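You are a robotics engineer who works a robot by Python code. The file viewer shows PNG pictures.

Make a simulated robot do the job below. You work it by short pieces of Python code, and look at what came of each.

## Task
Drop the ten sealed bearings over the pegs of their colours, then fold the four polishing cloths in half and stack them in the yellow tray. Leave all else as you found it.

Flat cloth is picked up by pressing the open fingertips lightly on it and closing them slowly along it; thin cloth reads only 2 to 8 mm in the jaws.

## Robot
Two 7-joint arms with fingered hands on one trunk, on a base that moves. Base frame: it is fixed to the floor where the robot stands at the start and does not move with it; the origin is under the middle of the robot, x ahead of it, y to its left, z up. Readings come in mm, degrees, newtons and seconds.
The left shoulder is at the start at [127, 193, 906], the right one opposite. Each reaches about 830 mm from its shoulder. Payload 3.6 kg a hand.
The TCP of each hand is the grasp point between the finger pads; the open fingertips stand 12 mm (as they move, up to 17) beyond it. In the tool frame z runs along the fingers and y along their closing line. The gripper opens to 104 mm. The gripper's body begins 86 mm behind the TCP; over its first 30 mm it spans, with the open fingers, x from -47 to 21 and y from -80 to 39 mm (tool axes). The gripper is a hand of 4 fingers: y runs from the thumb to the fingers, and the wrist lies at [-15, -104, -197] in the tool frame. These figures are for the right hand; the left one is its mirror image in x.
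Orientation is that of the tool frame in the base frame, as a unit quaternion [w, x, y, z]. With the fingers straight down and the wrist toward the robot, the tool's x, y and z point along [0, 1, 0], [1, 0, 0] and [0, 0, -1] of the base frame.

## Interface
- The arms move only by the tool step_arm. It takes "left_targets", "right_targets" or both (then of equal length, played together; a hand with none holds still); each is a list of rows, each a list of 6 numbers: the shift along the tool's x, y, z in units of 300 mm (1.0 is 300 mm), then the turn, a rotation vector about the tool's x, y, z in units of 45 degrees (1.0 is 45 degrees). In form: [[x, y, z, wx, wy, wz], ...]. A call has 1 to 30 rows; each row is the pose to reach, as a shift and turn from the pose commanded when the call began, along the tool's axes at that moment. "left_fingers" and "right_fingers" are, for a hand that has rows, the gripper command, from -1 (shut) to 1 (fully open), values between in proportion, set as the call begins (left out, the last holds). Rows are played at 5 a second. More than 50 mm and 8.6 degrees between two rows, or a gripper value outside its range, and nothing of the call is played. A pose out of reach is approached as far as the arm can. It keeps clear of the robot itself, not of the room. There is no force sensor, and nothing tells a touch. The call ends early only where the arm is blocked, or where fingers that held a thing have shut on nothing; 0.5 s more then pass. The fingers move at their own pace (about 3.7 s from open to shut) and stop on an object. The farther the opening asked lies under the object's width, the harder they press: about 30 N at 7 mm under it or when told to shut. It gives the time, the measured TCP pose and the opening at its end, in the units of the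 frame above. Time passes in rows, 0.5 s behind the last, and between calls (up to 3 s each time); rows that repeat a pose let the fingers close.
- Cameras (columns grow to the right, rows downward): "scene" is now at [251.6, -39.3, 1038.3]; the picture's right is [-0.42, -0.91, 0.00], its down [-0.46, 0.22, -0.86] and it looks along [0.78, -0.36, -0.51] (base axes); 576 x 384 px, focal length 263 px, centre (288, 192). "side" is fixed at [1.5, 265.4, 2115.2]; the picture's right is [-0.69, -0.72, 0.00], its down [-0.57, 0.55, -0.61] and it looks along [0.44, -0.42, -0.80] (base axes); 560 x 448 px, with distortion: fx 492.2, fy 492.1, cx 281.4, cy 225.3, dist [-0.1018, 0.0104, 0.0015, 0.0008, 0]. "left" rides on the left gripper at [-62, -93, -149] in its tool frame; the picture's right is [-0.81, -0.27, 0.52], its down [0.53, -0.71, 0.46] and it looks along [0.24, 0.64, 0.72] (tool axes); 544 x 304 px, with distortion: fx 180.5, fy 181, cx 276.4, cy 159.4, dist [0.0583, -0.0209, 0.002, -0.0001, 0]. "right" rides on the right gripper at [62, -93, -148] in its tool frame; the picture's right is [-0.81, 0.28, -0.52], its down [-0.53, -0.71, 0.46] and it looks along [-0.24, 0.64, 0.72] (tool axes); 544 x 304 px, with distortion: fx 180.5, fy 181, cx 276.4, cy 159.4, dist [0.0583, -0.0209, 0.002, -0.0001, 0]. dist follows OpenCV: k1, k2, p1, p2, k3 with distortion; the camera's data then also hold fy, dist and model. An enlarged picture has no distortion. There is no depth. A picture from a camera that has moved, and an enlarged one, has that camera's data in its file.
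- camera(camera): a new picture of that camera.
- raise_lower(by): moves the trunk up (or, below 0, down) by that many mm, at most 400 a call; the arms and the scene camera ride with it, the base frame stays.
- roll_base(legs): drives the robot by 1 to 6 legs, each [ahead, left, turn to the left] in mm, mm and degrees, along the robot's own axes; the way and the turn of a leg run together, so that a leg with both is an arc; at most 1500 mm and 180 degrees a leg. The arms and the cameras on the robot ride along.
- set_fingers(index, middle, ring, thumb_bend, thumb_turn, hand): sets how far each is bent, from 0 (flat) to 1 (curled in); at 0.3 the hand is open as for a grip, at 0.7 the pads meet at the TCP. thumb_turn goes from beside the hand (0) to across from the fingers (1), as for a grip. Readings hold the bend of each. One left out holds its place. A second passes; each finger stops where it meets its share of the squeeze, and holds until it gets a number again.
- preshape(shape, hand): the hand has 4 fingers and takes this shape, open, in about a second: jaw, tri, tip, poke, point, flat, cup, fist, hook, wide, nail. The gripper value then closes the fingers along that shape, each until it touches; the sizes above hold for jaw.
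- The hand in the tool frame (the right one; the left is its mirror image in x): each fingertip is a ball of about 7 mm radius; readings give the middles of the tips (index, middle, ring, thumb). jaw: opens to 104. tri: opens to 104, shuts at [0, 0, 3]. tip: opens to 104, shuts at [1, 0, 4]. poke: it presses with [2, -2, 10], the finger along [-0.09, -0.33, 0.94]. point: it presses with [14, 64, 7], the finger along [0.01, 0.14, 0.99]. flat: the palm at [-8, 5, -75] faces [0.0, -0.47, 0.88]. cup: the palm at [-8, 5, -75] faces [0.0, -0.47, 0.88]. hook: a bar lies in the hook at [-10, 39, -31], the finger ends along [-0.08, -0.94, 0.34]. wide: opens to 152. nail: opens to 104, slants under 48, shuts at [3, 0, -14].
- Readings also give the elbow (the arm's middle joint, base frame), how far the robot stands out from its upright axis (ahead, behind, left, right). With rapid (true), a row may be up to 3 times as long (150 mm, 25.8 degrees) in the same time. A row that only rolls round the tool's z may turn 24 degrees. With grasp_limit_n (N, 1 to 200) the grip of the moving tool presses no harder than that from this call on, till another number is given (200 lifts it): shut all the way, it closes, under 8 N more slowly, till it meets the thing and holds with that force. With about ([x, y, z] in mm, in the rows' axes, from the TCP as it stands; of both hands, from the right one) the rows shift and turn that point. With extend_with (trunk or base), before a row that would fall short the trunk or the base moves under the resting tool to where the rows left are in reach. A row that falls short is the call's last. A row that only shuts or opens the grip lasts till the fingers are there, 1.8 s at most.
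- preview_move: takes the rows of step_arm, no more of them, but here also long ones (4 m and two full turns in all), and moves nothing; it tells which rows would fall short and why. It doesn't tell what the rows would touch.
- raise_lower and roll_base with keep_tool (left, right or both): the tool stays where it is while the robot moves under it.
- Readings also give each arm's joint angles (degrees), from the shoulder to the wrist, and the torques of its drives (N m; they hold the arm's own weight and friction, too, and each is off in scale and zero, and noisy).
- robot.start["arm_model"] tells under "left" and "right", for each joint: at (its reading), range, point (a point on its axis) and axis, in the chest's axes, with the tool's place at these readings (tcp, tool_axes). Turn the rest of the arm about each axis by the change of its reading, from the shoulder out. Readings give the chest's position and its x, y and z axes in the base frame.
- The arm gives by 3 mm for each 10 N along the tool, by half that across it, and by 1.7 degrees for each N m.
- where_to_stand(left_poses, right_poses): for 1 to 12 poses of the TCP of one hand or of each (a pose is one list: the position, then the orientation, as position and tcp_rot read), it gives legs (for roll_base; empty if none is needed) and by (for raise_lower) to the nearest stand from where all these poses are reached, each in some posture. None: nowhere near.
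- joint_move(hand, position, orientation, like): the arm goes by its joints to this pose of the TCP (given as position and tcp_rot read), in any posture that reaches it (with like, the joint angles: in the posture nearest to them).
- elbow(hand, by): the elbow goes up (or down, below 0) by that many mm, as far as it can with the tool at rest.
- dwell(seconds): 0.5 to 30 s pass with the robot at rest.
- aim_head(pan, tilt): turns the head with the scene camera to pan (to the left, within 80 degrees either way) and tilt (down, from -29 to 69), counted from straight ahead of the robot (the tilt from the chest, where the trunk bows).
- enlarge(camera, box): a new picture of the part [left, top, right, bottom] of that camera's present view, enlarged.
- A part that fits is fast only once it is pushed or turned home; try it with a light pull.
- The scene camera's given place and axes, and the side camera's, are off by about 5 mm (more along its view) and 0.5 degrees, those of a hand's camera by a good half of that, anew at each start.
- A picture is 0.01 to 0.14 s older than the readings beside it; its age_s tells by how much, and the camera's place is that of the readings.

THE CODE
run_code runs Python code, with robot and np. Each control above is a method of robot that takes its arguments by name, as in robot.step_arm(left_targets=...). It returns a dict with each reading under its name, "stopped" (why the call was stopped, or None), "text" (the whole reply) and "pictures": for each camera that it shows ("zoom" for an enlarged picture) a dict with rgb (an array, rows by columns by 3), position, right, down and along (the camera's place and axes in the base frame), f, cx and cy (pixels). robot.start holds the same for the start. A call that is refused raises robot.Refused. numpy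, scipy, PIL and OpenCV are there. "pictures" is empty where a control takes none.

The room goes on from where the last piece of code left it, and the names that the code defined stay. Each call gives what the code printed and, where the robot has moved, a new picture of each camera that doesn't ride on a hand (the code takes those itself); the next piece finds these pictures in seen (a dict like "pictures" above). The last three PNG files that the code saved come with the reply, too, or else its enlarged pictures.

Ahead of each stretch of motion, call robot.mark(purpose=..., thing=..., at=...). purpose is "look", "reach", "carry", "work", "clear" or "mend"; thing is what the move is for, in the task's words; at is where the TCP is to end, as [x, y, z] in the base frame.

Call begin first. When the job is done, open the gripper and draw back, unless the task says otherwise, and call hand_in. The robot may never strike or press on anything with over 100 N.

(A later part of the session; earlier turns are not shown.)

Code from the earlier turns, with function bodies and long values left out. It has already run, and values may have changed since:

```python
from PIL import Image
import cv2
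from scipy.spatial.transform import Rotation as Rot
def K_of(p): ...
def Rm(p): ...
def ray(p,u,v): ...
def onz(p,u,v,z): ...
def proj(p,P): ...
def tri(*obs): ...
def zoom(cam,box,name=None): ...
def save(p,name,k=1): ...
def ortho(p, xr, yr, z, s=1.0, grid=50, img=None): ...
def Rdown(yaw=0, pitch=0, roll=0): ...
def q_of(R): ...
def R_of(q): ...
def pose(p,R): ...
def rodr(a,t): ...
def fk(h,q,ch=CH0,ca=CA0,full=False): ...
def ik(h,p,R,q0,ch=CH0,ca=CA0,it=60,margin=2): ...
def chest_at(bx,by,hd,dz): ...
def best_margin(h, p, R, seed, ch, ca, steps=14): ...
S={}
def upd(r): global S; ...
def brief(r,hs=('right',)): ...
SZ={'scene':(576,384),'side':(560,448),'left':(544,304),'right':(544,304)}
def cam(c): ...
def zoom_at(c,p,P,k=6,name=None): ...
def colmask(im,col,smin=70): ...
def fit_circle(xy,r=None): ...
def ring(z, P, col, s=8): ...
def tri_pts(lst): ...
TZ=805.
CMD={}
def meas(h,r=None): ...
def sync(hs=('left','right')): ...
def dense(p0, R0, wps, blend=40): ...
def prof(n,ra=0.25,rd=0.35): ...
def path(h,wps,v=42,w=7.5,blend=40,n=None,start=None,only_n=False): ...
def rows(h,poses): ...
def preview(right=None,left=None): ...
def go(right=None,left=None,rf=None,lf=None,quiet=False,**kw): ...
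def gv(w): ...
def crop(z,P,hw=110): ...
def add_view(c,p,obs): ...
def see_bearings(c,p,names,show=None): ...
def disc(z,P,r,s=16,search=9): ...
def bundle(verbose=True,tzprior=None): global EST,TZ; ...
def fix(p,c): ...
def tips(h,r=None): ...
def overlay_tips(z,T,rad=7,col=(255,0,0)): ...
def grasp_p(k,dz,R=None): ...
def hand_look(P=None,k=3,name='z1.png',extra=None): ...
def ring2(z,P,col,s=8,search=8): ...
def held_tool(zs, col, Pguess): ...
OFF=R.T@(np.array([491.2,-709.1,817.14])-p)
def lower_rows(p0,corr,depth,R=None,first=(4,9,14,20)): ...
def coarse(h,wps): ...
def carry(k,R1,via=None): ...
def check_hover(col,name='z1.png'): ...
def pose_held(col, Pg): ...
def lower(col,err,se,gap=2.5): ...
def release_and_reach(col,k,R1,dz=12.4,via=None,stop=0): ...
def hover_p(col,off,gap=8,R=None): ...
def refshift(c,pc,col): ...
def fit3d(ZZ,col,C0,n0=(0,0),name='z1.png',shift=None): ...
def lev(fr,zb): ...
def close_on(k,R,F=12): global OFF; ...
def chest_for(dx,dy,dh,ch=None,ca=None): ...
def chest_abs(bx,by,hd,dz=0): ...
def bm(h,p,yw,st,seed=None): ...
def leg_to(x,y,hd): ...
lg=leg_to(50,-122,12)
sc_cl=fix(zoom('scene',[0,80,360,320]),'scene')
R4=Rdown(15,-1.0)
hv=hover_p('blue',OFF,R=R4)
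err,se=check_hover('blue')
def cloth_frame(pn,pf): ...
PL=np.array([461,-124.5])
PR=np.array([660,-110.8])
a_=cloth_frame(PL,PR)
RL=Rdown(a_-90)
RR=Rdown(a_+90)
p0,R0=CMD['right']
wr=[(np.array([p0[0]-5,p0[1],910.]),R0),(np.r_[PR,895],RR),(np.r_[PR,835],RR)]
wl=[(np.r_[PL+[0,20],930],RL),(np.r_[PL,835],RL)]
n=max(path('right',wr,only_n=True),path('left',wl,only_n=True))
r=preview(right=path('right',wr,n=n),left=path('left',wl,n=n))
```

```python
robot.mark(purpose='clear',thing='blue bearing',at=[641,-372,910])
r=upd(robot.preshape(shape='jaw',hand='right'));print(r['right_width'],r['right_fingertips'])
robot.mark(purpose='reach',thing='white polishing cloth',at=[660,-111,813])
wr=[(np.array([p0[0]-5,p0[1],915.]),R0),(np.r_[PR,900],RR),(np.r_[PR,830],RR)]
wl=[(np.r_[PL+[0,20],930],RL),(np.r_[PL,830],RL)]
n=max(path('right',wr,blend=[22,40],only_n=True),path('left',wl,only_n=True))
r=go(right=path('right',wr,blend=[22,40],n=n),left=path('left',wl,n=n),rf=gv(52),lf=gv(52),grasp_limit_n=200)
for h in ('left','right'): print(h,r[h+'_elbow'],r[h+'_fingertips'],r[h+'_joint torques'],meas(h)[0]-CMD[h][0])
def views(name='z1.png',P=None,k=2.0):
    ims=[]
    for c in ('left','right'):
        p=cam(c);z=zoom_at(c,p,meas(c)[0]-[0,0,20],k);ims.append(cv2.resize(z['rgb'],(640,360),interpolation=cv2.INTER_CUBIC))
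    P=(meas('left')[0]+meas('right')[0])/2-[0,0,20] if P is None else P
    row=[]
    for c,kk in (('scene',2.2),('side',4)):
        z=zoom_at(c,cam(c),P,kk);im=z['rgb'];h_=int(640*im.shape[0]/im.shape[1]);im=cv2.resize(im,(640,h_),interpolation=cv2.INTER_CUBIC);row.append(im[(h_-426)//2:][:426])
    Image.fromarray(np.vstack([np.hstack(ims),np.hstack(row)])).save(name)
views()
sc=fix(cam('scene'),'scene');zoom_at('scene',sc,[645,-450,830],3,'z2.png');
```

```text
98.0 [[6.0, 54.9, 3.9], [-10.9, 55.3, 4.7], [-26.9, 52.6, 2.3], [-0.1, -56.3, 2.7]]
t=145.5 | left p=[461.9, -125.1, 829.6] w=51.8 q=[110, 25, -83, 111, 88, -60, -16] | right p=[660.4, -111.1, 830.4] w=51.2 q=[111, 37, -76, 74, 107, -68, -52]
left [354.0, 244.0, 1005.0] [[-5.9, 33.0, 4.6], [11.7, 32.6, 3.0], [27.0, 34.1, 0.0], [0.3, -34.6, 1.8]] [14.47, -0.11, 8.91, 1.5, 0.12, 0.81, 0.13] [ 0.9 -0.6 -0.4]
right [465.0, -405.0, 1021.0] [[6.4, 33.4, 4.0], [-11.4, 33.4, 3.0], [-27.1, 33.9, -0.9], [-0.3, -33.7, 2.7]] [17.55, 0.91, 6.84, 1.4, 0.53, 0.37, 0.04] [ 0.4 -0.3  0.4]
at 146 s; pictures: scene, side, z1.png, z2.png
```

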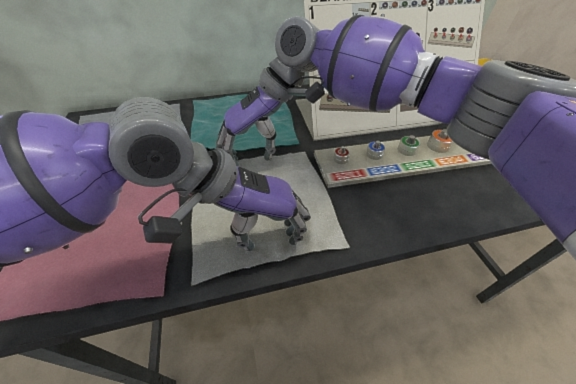

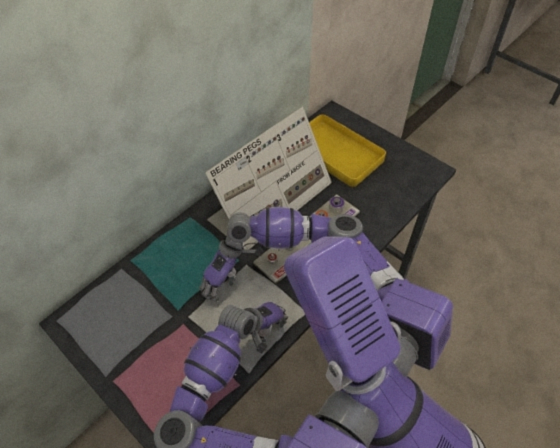

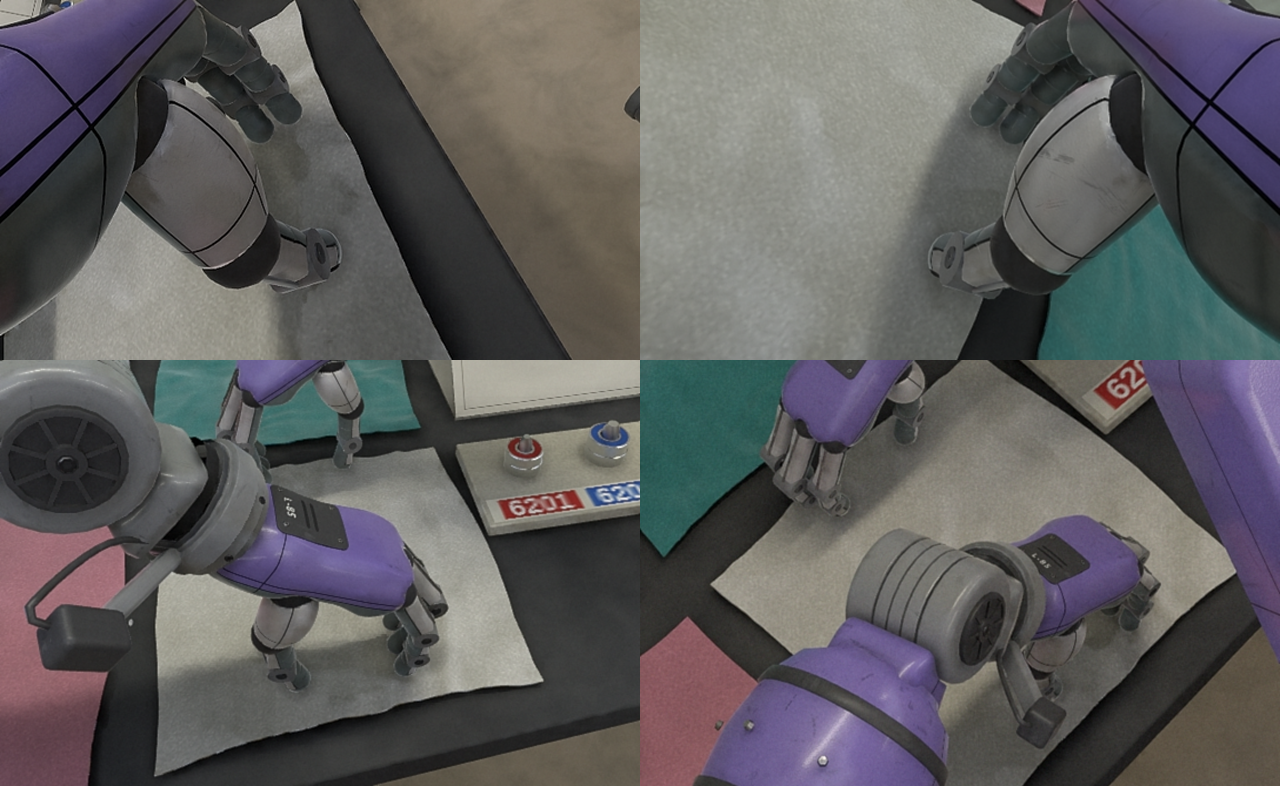

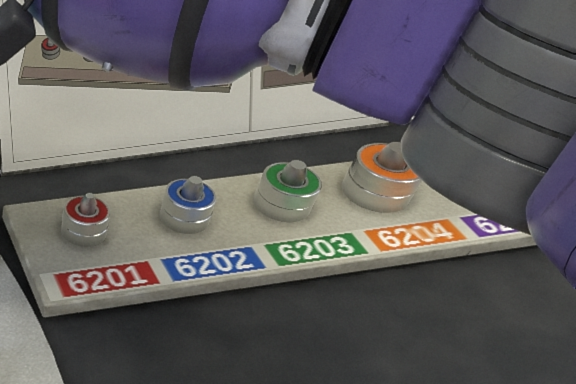

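```python
RL=Rdown(a_-90,-1.0);RR=Rdown(a_+90,-1.0)
tq0={h:np.array(S[h+'_joint torques']) for h in ('left','right')}
def fz(h,t0):
    ch=np.array(S['chest position']);ca=np.array(S['chest axes']).T
    pp,RR_,pts,axs=fk(h,S[h+'_joint angles'],ch,ca,True);J=np.cross(axs,pp-pts)/1000
    return np.linalg.lstsq(J,-(np.array(S[h+'_joint torques'])-t0),rcond=None)[0]
def status():
    for h in ('left','right'): print(' ',h,'w',S[h+'_width'],'servo',(meas(h)[0]-CMD[h][0]).round(1),'tips',S[h+'_fingertips'],'elbow',S[h+'_elbow'])
zs_=[822,816,812.5]
r=go(right=[(np.r_[PR,z],RR) for z in zs_],left=[(np.r_[PL,z],RL) for z in zs_]);status()
for h in tq0: print(h,fz(h,tq0[h]))
views()
```

```text
t=146.6 | left p=[461.8, -125.0, 812.8] w=51.8 q=[108, 25, -84, 110, 86, -59, -16] | right p=[660.5, -111.4, 813.1] w=51.2 q=[109, 36, -77, 73, 105, -67, -53]
  left w 51.8 servo [ 0.8 -0.5  0.3] tips [[-5.9, 33.0, 4.6], [11.7, 32.6, 3.0], [27.0, 34.1, 0.0], [0.3, -34.6, 1.8]] elbow [353.0, 242.0, 998.0]
  right w 51.2 servo [ 0.5 -0.6  0.6] tips [[6.4, 33.4, 4.0], [-11.4, 33.4, 3.0], [-27.1, 33.9, -0.9], [-0.3, -33.7, 2.7]] elbow [464.0, -403.0, 1014.0]
left [1.021 0.109 1.937]
right [0.69  0.727 1.658]
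at 147 s; pictures: scene, side, z1.png
```

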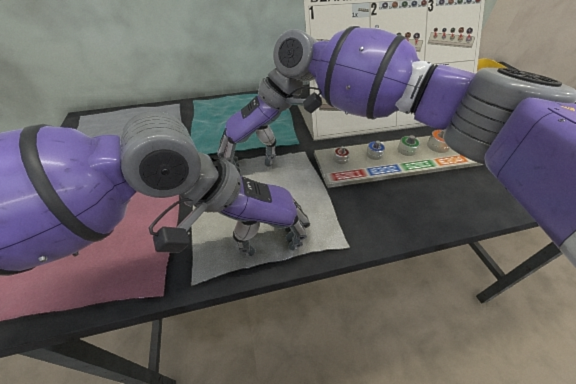

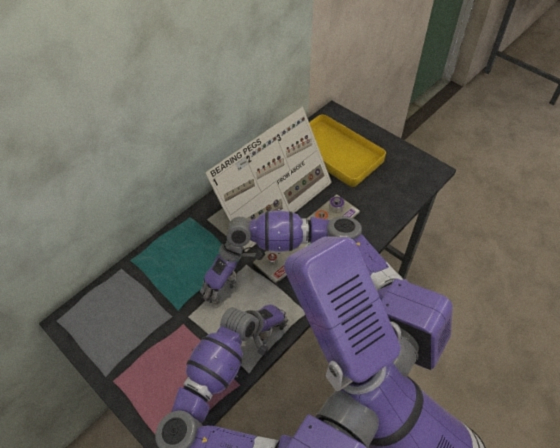

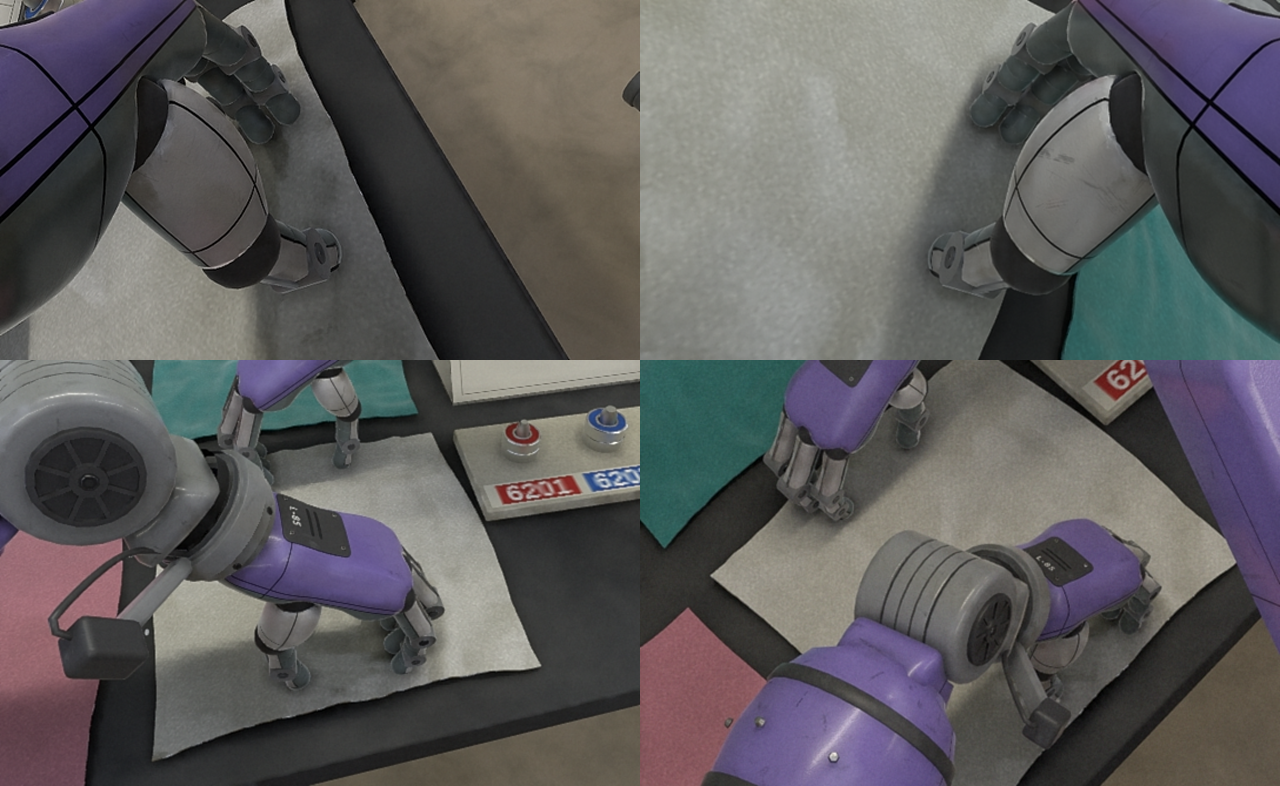

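```python
robot.mark(purpose='work',thing='white polishing cloth',at=[660,-111,811])
z=810.5
r=go(right=[(np.r_[PR,z],RR)],left=[(np.r_[PL,z],RL)]);status()
for h in tq0: print(h,fz(h,tq0[h]))
r=go(right=[(np.r_[PR,z],RR)]*11,left=[(np.r_[PL,z],RL)]*11,rf=-1,lf=-1);status()
for h in tq0: print(h,fz(h,tq0[h]))
views()
```

```text
t=147.3 | left p=[461.8, -125.3, 812.5] w=52.2 q=[108, 25, -84, 110, 86, -59, -16] | right p=[660.5, -111.1, 812.8] w=51.2 q=[109, 36, -76, 73, 105, -67, -53]
  left w 52.2 servo [ 0.8 -0.8  2. ] tips [[-5.9, 33.0, 4.6], [11.7, 32.6, 3.0], [27.0, 34.1, 0.0], [0.0, -33.8, 3.3]] elbow [353.0, 242.0, 997.0]
  right w 51.2 servo [ 0.5 -0.3  2.3] tips [[6.4, 33.4, 4.0], [-11.4, 33.4, 3.0], [-27.1, 33.9, -0.9], [-0.3, -33.7, 2.7]] elbow [464.0, -403.0, 1013.0]
left [0.481 1.313 6.928]
right [0.888 0.626 3.918]
t=152.4 | left p=[461.9, -124.4, 812.6] w=0.8 q=[108, 25, -84, 110, 86, -59, -16] | right p=[660.2, -111.2, 811.3] w=0.8 q=[109, 36, -77, 73, 105, -67, -53]
  left w 0.8 servo [0.9 0.1 2.1] tips [[-5.8, 22.1, 2.4], [10.3, -10.3, -1.5], [26.3, 7.3, 0.8], [-2.9, 16.4, -3.9]] elbow [353.0, 242.0, 997.0]
  right w 0.8 servo [ 0.2 -0.4  0.8] tips [[5.0, -6.4, 1.3], [-10.5, 19.6, 2.7], [-26.8, 6.6, 1.3], [-4.7, 10.7, -2.1]] elbow [464.0, -402.0, 1013.0]
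left [-0.203  3.592  6.931]
right [-0.708 -0.46   0.976]
at 152 s; pictures: scene, side, z1.png
```

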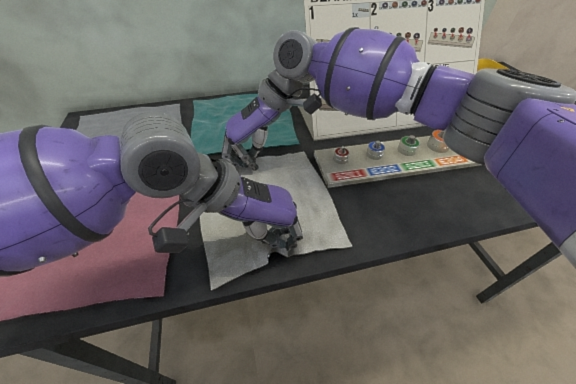

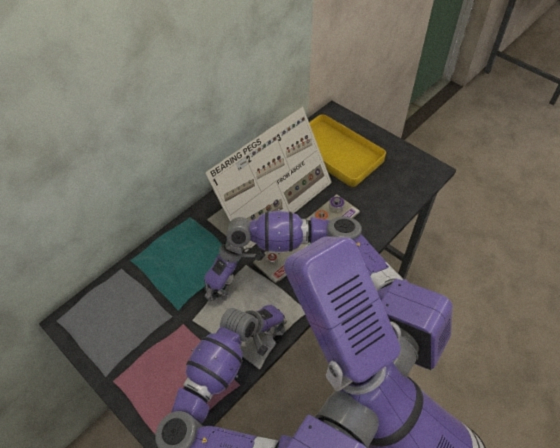

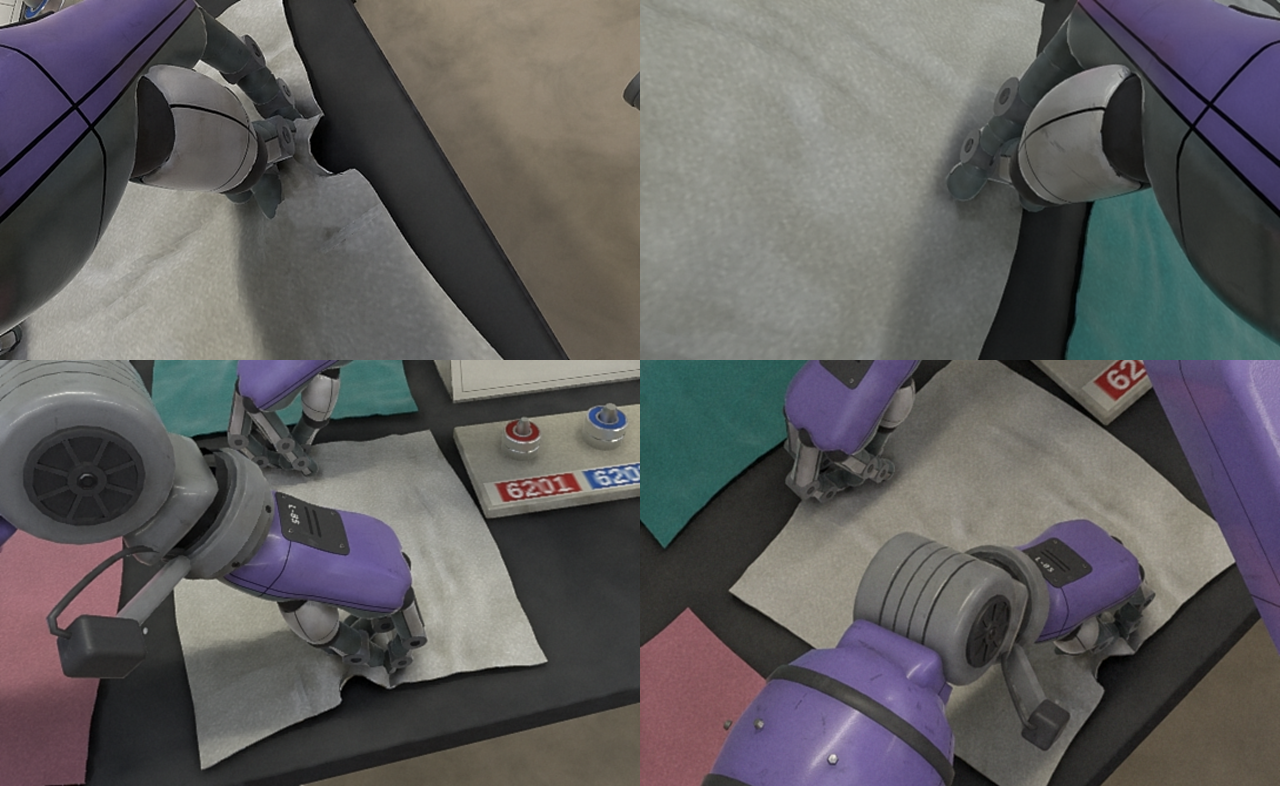

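```python
print(S['left_bend'],S['right_bend'])
def closeups(name='z1.png',kl=5):
    rowsI=[]
    for h in ('left','right'):
        P=meas(h)[0]-[0,0,5];row=[]
        for c,kk in ((h,kl),('scene',7),('side',16)):
            z=zoom_at(c,cam(c),P,kk);im=z['rgb'];w_=int(360*im.shape[1]/im.shape[0]);im=cv2.resize(im,(w_,360),interpolation=cv2.INTER_CUBIC);row.append(im[:,(w_-450)//2:][:,:450])
        rowsI.append(np.hstack(row))
    Image.fromarray(np.vstack(rowsI)).save(name)
closeups()
pl=cam('left');zoom_at('left',pl,meas('right')[0],5,'z2.png');zoom_at('right',cam('right'),meas('left')[0],4,'z3.png');
```

```text
[0.59, 0.75, 0.7, 0.7, 1.0] [0.73, 0.62, 0.7, 0.7, 1.0]
at 152 s; pictures: z1.png, z2.png, z3.png
```

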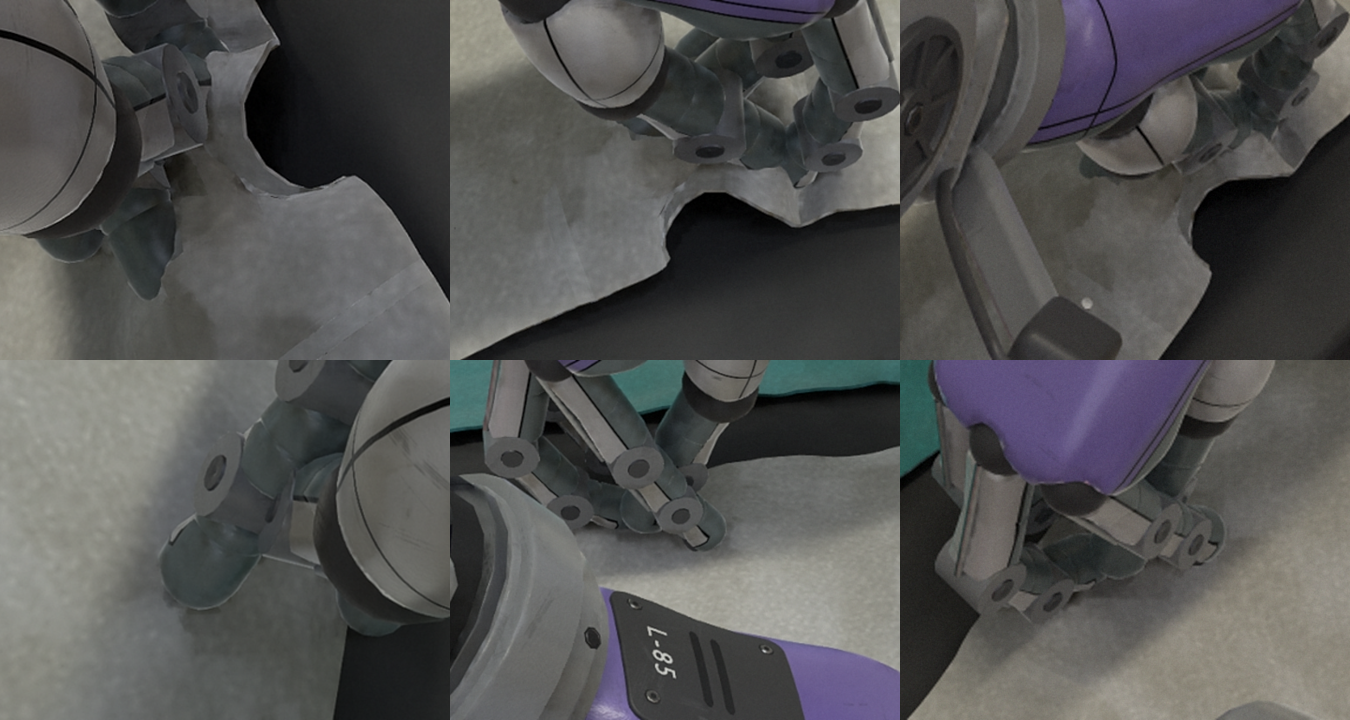

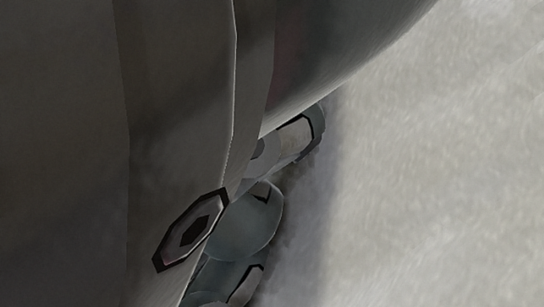

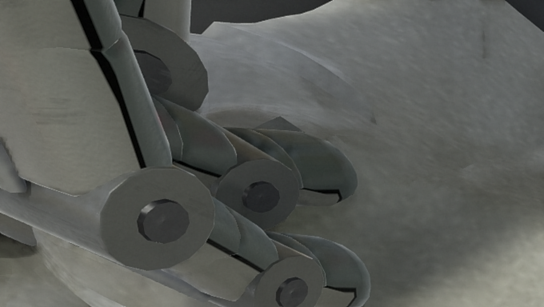

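```python
robot.mark(purpose='mend',thing='white polishing cloth',at=[660,-111,822])
zs_=[815,820,822]+[822]*10
r=go(right=[(np.r_[PR,z],RR) for z in zs_],left=[(np.r_[PL,z],RL) for z in zs_],rf=gv(88),lf=gv(88));status()
tq0={h:np.array(S[h+'_joint torques']) for h in ('left','right')}
def maps(xr,yr,z,s=1.6,name='z2.png',cams=('scene','side','left','right'),grid=25,ncol=2):
    ims=[]
    for c in cams:
        p=fix(cam(c),c);uv=proj(p,[[x,y,z] for x in xr for y in yr]);W,H=SZ[c]
        l,t=np.maximum(uv.min(0)-3,0);r_,b=np.minimum(uv.max(0)+3,[W,H])
        if c in('left','right') and (np.abs(uv).max()>1500): l,t,r_,b=0,0,W,H
        try: p=fix(zoom(c,[l,t,r_,b]),c)
        except Exception as e: pass
        ims.append(ortho(p,xr,yr,z,s,grid))
    while len(ims)%ncol: ims.append(ims[0]*0)
    Image.fromarray(np.vstack([np.hstack(ims[i:i+ncol]) for i in range(0,len(ims),ncol)])).save(name)
maps((400,720),(-290,60),TZ+3,1.8)
closeups()
```

```text
t=155.1 | left p=[461.8, -125.0, 822.3] w=89.6 q=[109, 25, -83, 110, 86, -60, -16] | right p=[661.2, -111.1, 822.4] w=89.2 q=[110, 36, -76, 73, 105, -68, -52]
  left w 89.6 servo [ 0.8 -0.5  0.3] tips [[-6.2, 51.6, 4.4], [10.2, 51.2, 3.7], [27.7, 51.9, -0.4], [0.5, -51.8, 3.0]] elbow [355.0, 242.0, 1002.0]
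  right w 89.2 servo [ 1.2 -0.3  0.4] tips [[5.5, 49.8, 4.9], [-11.0, 50.4, 4.3], [-28.4, 52.3, -0.9], [0.5, -51.6, 3.5]] elbow [465.0, -402.0, 1018.0]
at 155 s; pictures: scene, side, z2.png, z1.png
```

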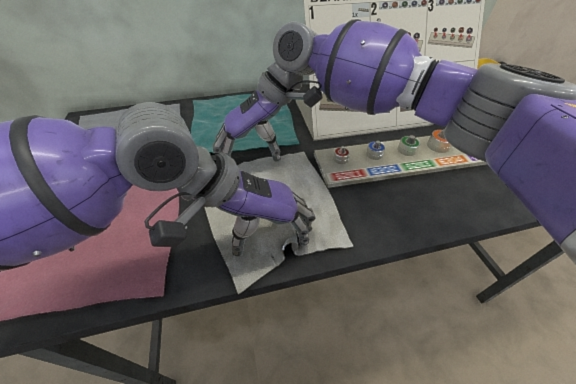

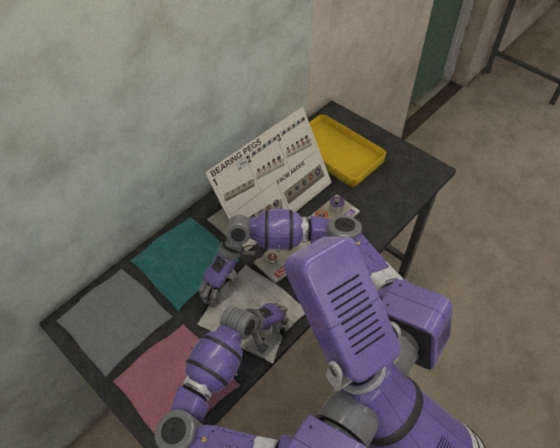

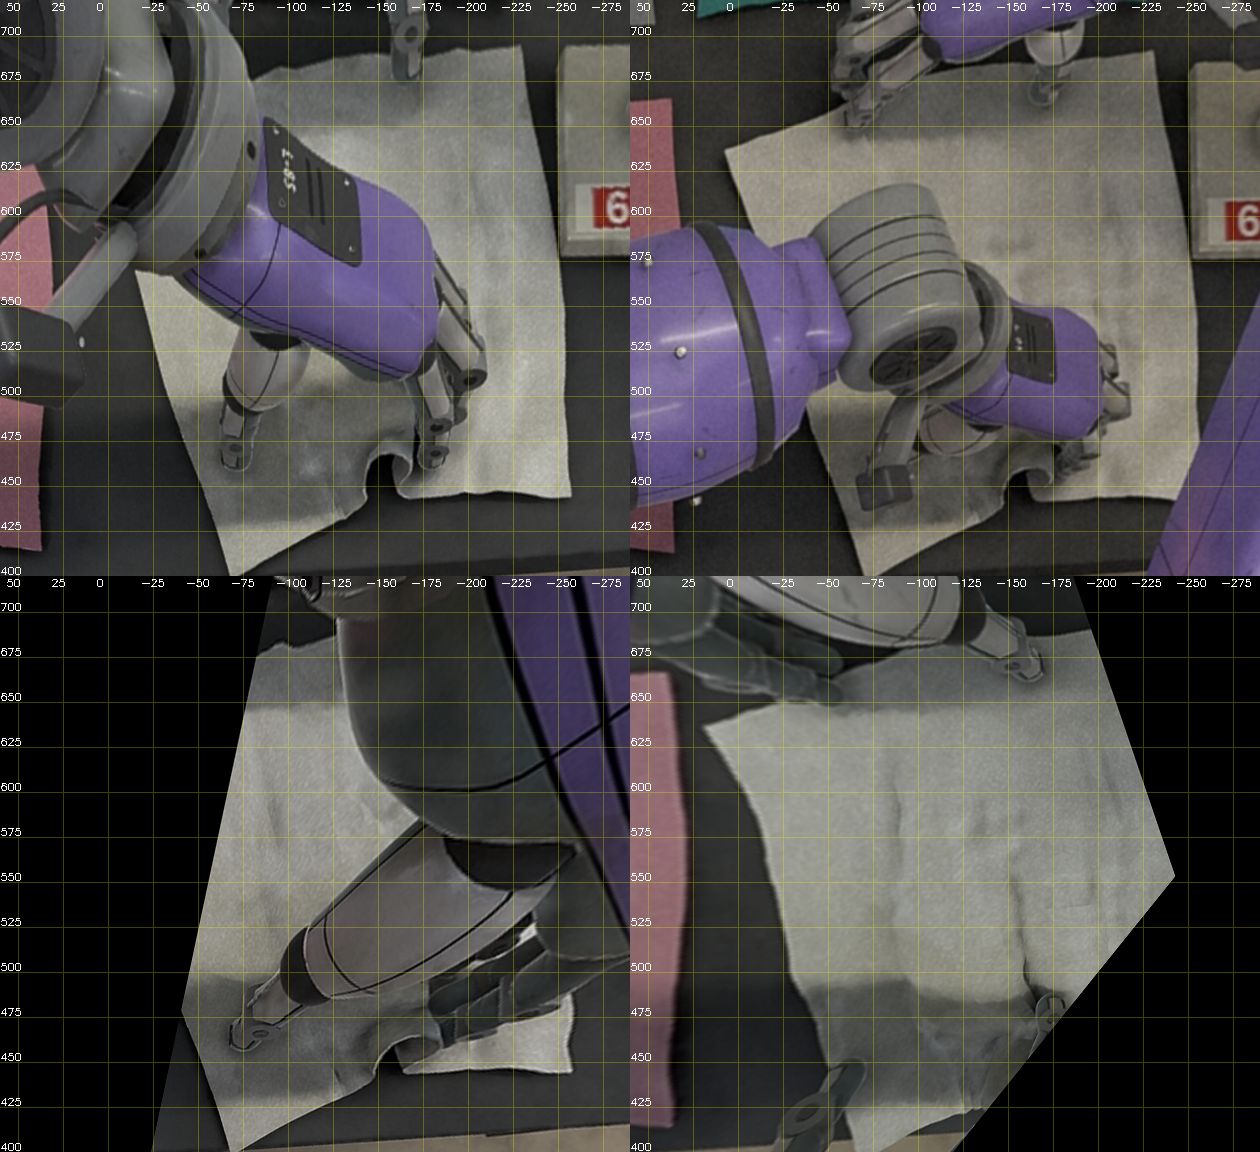

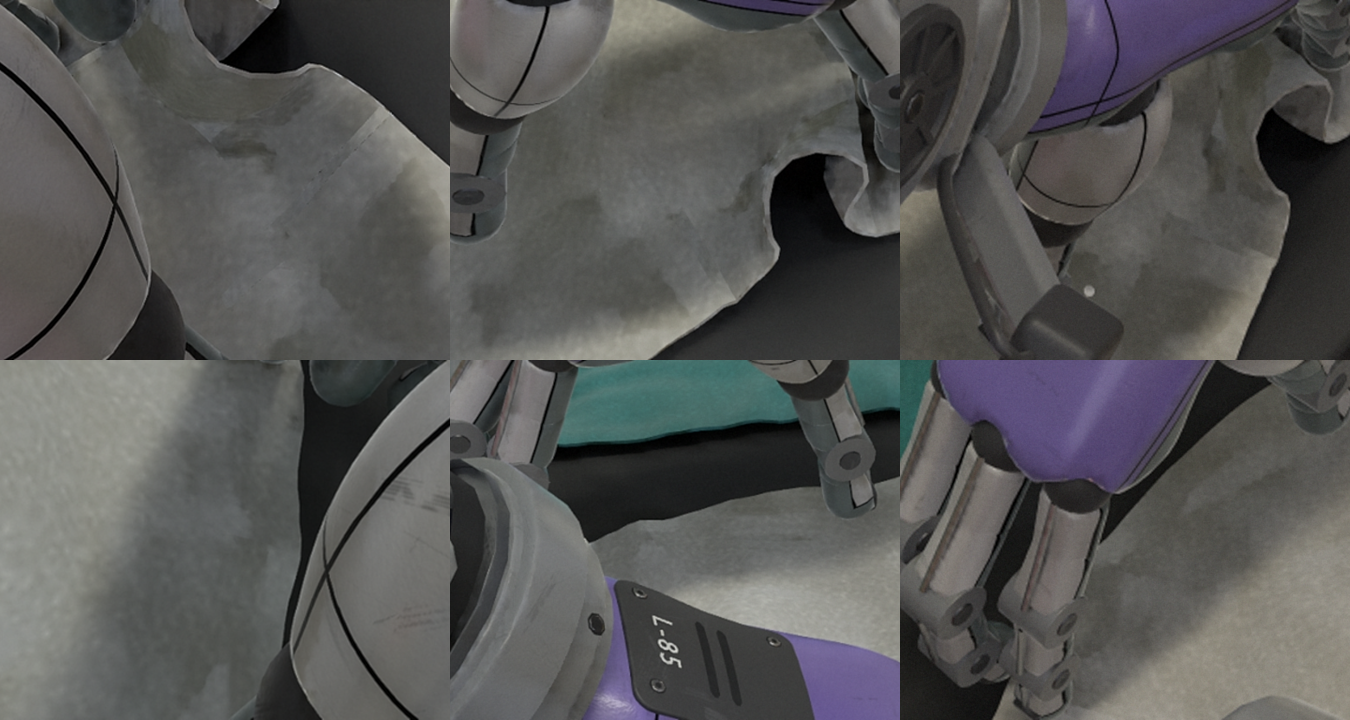

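```python
PL=np.array([462,-151.]);PR=np.array([632,-118.]);a_=cloth_frame(PL,PR);print(a_)
RL=Rdown(a_-90,-1.5);RR=Rdown(a_+90,-1.5)
robot.mark(purpose='work',thing='white polishing cloth',at=[632,-118,810])
zp=809.5
pr_=path('right',[(np.r_[PR,823],RR),(np.r_[PR,zp],RR)],v=12,blend=6,n=7);pl_=path('left',[(np.r_[PL,823],RL),(np.r_[PL,zp],RL)],v=12,blend=6,n=7)
r=go(right=pr_,left=pl_);status()
for h in tq0: print(h,fz(h,tq0[h]))
maps((400,720),(-290,60),TZ+3,1.8,'z1.png',cams=('scene','right'))
r=go(right=[CMD['right']]*3,left=[CMD['left']]*3,rf=gv(60),lf=gv(60));status()
for h in tq0: print(h,fz(h,tq0[h]))
maps((400,720),(-290,60),TZ+3,1.8,'z2.png',cams=('scene','right'))
closeups('z3.png',3)
```

```text
10.985497778967549
t=157.0 | left p=[462.3, -152.4, 812.4] w=89.0 q=[109, 21, -86, 111, 78, -58, -3] | right p=[632.5, -117.6, 813.0] w=88.4 q=[109, 39, -77, 78, 108, -69, -57]
  left w 89.0 servo [ 0.3 -1.4  2.9] tips [[-6.2, 51.6, 4.4], [10.9, 51.4, 3.4], [27.7, 51.9, -0.4], [0.5, -51.8, 3.0]] elbow [365.0, 223.0, 1000.0]
  right w 88.4 servo [0.5 0.4 3.5] tips [[5.5, 49.8, 4.9], [-11.0, 50.4, 4.3], [-28.4, 52.3, -0.9], [0.5, -51.6, 3.5]] elbow [459.0, -416.0, 1014.0]
left [0.696 0.655 5.366]
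right [0.328 0.164 6.501]
t=158.7 | left p=[462.4, -153.7, 812.5] w=61.2 q=[109, 21, -86, 110, 78, -58, -3] | right p=[631.9, -115.9, 813.1] w=60.0 q=[109, 39, -77, 78, 108, -69, -57]
  left w 61.2 servo [ 0.4 -2.7  3. ] tips [[-6.3, 36.6, 3.7], [11.1, 37.7, 4.1], [27.4, 37.5, -0.3], [0.2, -37.3, 2.9]] elbow [365.0, 223.0, 1000.0]
  right w 60.0 servo [-0.1  2.1  3.6] tips [[6.4, 37.7, 3.5], [-11.2, 36.5, 3.8], [-27.3, 38.4, 0.1], [0.1, -37.7, 2.8]] elbow [459.0, -415.0, 1014.0]
left [ 0.663 -3.788  4.877]
right [-0.846  3.348  5.85 ]
at 159 s; pictures: scene, side, z1.png, z2.png, z3.png
```

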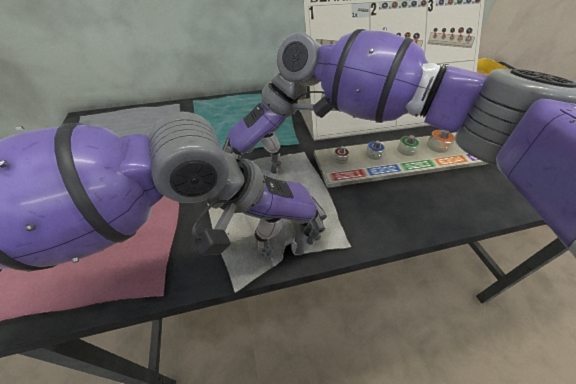

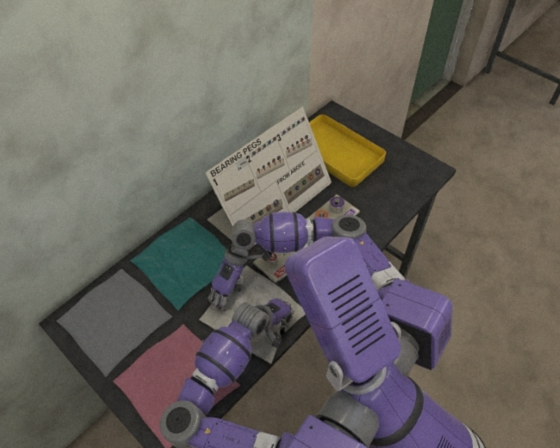

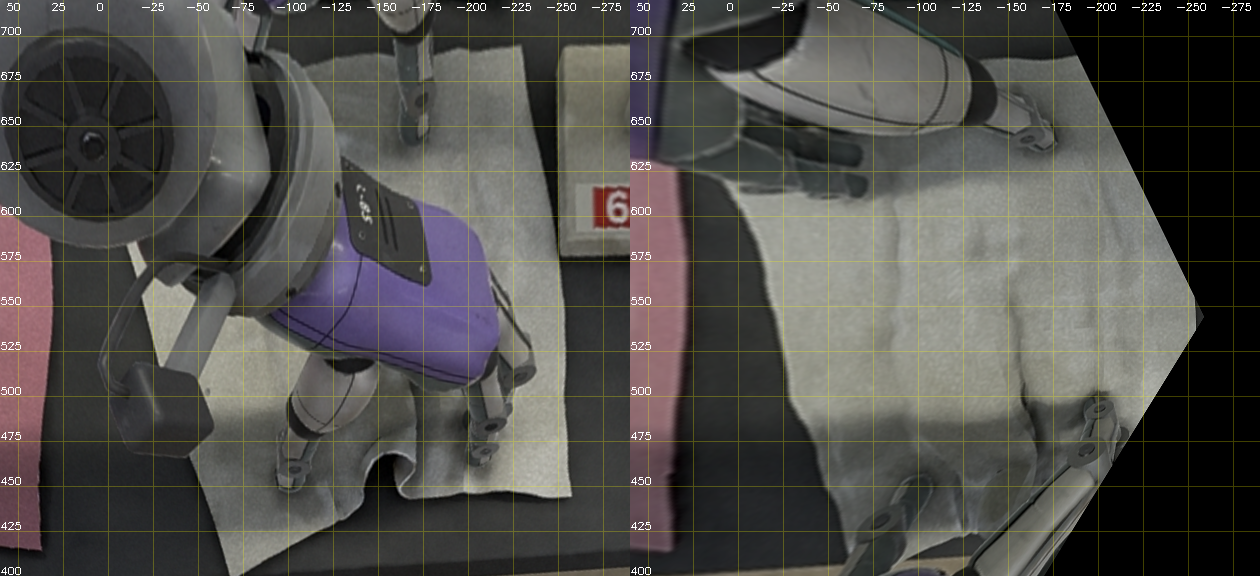

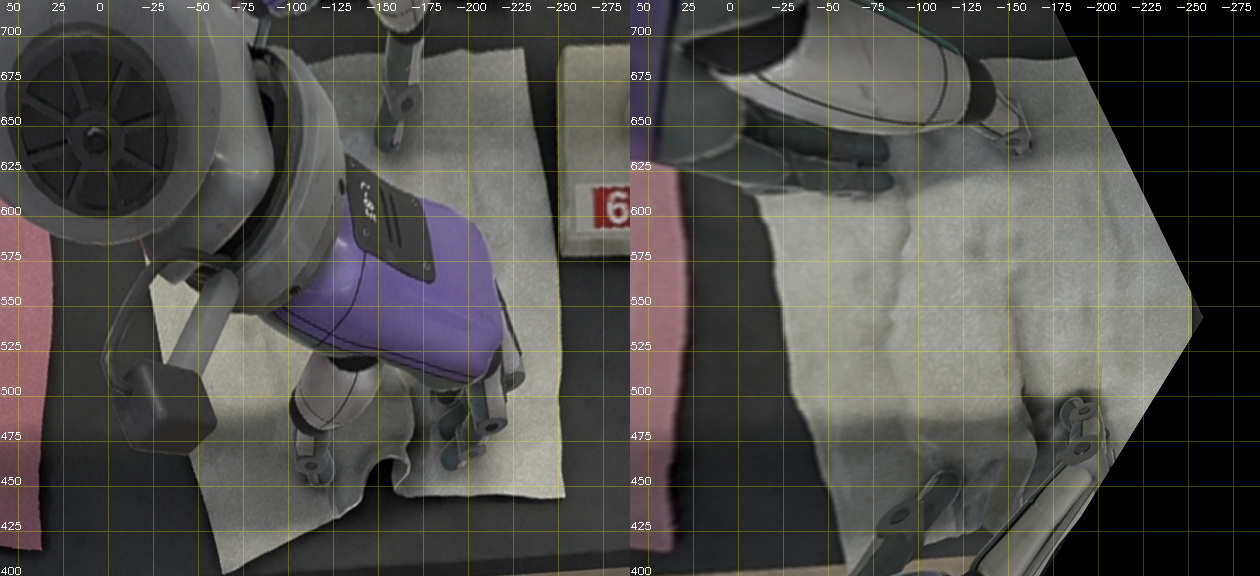

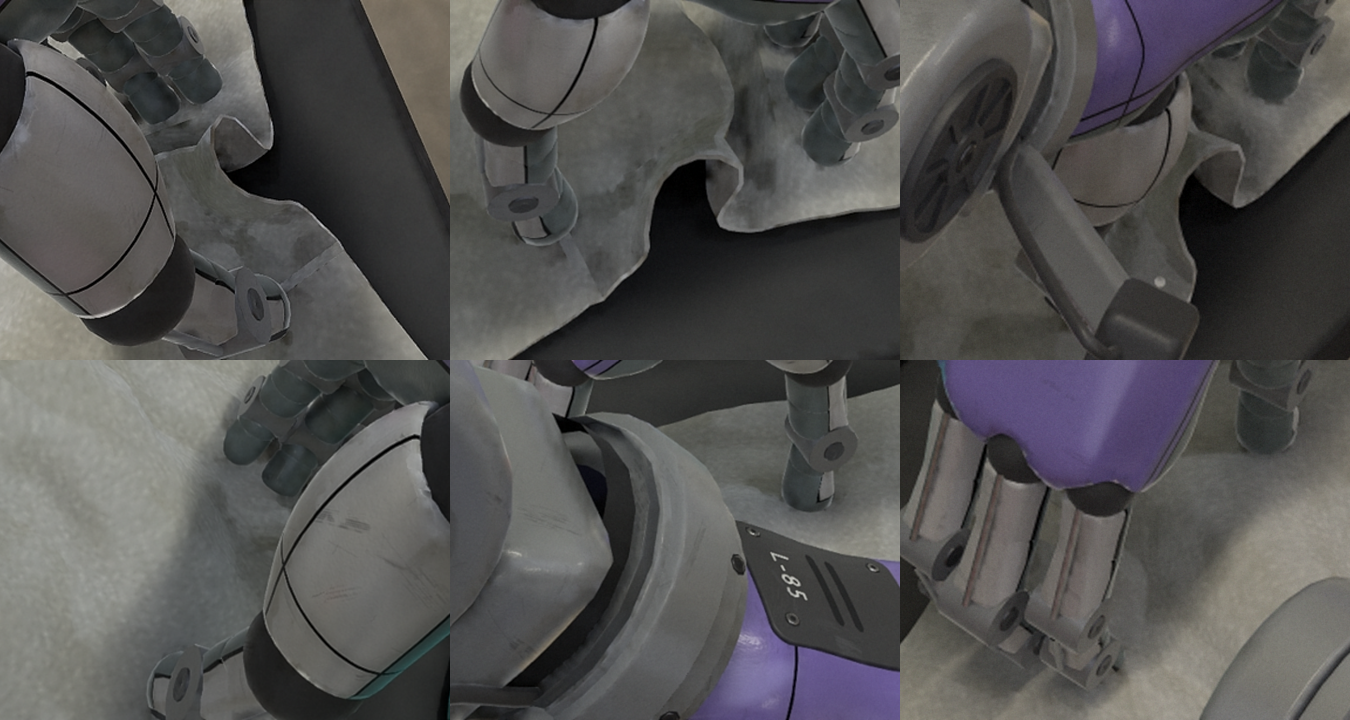

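```python
RL=Rdown(a_-90,0.8);RR=Rdown(a_+90,0.8)
zp=811.3
r=go(right=[(np.r_[PR,zp],RR)]*2,left=[(np.r_[PL,zp],RL)]*2);status()
for h in tq0: print(h,fz(h,tq0[h]),tips(h)[:,2]-TZ)
def snap():
    out={}
    for h in ('left','right'):
        P=meas(h)[0]-[0,0,10];out[h]=fix(zoom_at(h,cam(h),P,2.2),h)
    out['scene']=fix(zoom_at('scene',cam('scene'),(meas('left')[0]+meas('right')[0])/2,2.5),'scene');return out
def flowmap(A,B_,name='z1.png'):
    ims=[]
    for h in ('left','right'):
        P=meas(h)[0];xr=(P[0]-70,P[0]+50);yr=(P[1]-100,P[1]+100)
        a=ortho(A[h],xr,yr,TZ+1,3,0);b=ortho(B_[h],xr,yr,TZ+1,3,0)
        def hp(i):
            g=cv2.cvtColor(i,cv2.COLOR_RGB2GRAY).astype(np.float32);g=cv2.GaussianBlur(g,(0,0),1.2)/(cv2.GaussianBlur(g,(0,0),7)+1);return g
        ga,gb=hp(a),hp(b);im=b.copy()
        for i in range(20,ga.shape[0]-20,30):
            for j in range(20,ga.shape[1]-20,30):
                t=ga[i-18:i+18,j-18:j+18]
                if a[i-18:i+18,j-18:j+18].min()<40 or t.std()>0.04: continue
                i0,j0=max(0,i-18-30),max(0,j-18-66);sc=cv2.matchTemplate(gb[i0:i+18+30,j0:j+18+66],t,cv2.TM_CCOEFF_NORMED)
                k=np.unravel_index(sc.argmax(),sc.shape)
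                if sc.max()>0.55:
                    di,dj=k[0]+i0+18-i,k[1]+j0+18-j;cv2.arrowedLine(im,(j,i),(int(j+dj),int(i+di)),(255,0,0),1,tipLength=0.2);cv2.circle(im,(j,i),1,(0,255,0),-1)
        ims.append(np.vstack([a,im]))
    Image.fromarray(np.hstack(ims)).save(name)
A=snap()
r=go(right=[CMD['right']]*2,left=[CMD['left']]*2,rf=gv(36),lf=gv(36));status()
for h in tq0: print(h,fz(h,tq0[h]),tips(h)[:,2]-TZ)
B_=snap();flowmap(A,B_)
maps((400,720),(-290,60),TZ+3,1.8,'z2.png',cams=('scene','right'))
closeups('z3.png',3)
```

```text
t=160.3 | left p=[462.8, -151.8, 812.5] w=59.6 q=[108, 22, -86, 111, 78, -56, -4] | right p=[632.5, -117.9, 812.8] w=60.4 q=[108, 40, -76, 78, 109, -68, -58]
  left w 59.6 servo [ 0.8 -0.8  1.2] tips [[-6.3, 36.6, 3.7], [11.3, 35.9, 3.7], [27.4, 37.5, -0.3], [0.2, -37.3, 2.9]] elbow [361.0, 229.0, 996.0]
  right w 60.4 servo [0.5 0.1 1.5] tips [[6.4, 37.7, 3.5], [-10.5, 36.4, 4.1], [-27.3, 38.4, 0.1], [0.1, -37.7, 2.8]] elbow [457.0, -419.0, 1011.0]
left [-1.439  1.084  3.587] [ 7.242  7.308 11.406  6.851]
right [-0.086 -0.364  2.305] [ 7.682  7.087 11.137  7.34 ]
t=161.7 | left p=[462.8, -151.0, 811.8] w=20.0 q=[108, 22, -86, 112, 78, -56, -4] | right p=[632.5, -117.6, 812.3] w=17.8 q=[108, 40, -76, 78, 109, -68, -58]
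  left w 20.0 servo [0.8 0.  0.5] tips [[-5.5, 12.9, 2.9], [11.0, 14.7, 1.7], [28.1, 16.0, -0.2], [-1.5, -5.4, -1.2]] elbow [360.0, 230.0, 995.0]
  right w 17.8 servo [0.5 0.4 1. ] tips [[5.5, 10.2, 2.0], [-11.7, 14.3, 2.9], [-27.3, 12.8, 1.3], [1.3, -5.3, -1.3]] elbow [457.0, -419.0, 1011.0]
left [-0.706  2.358  3.355] [ 6.981  8.284 10.28  10.759]
right [0.224 1.162 1.048] [ 8.313  7.46   9.029 11.391]
at 163 s; pictures: scene, side, z1.png, z2.png, z3.png
```

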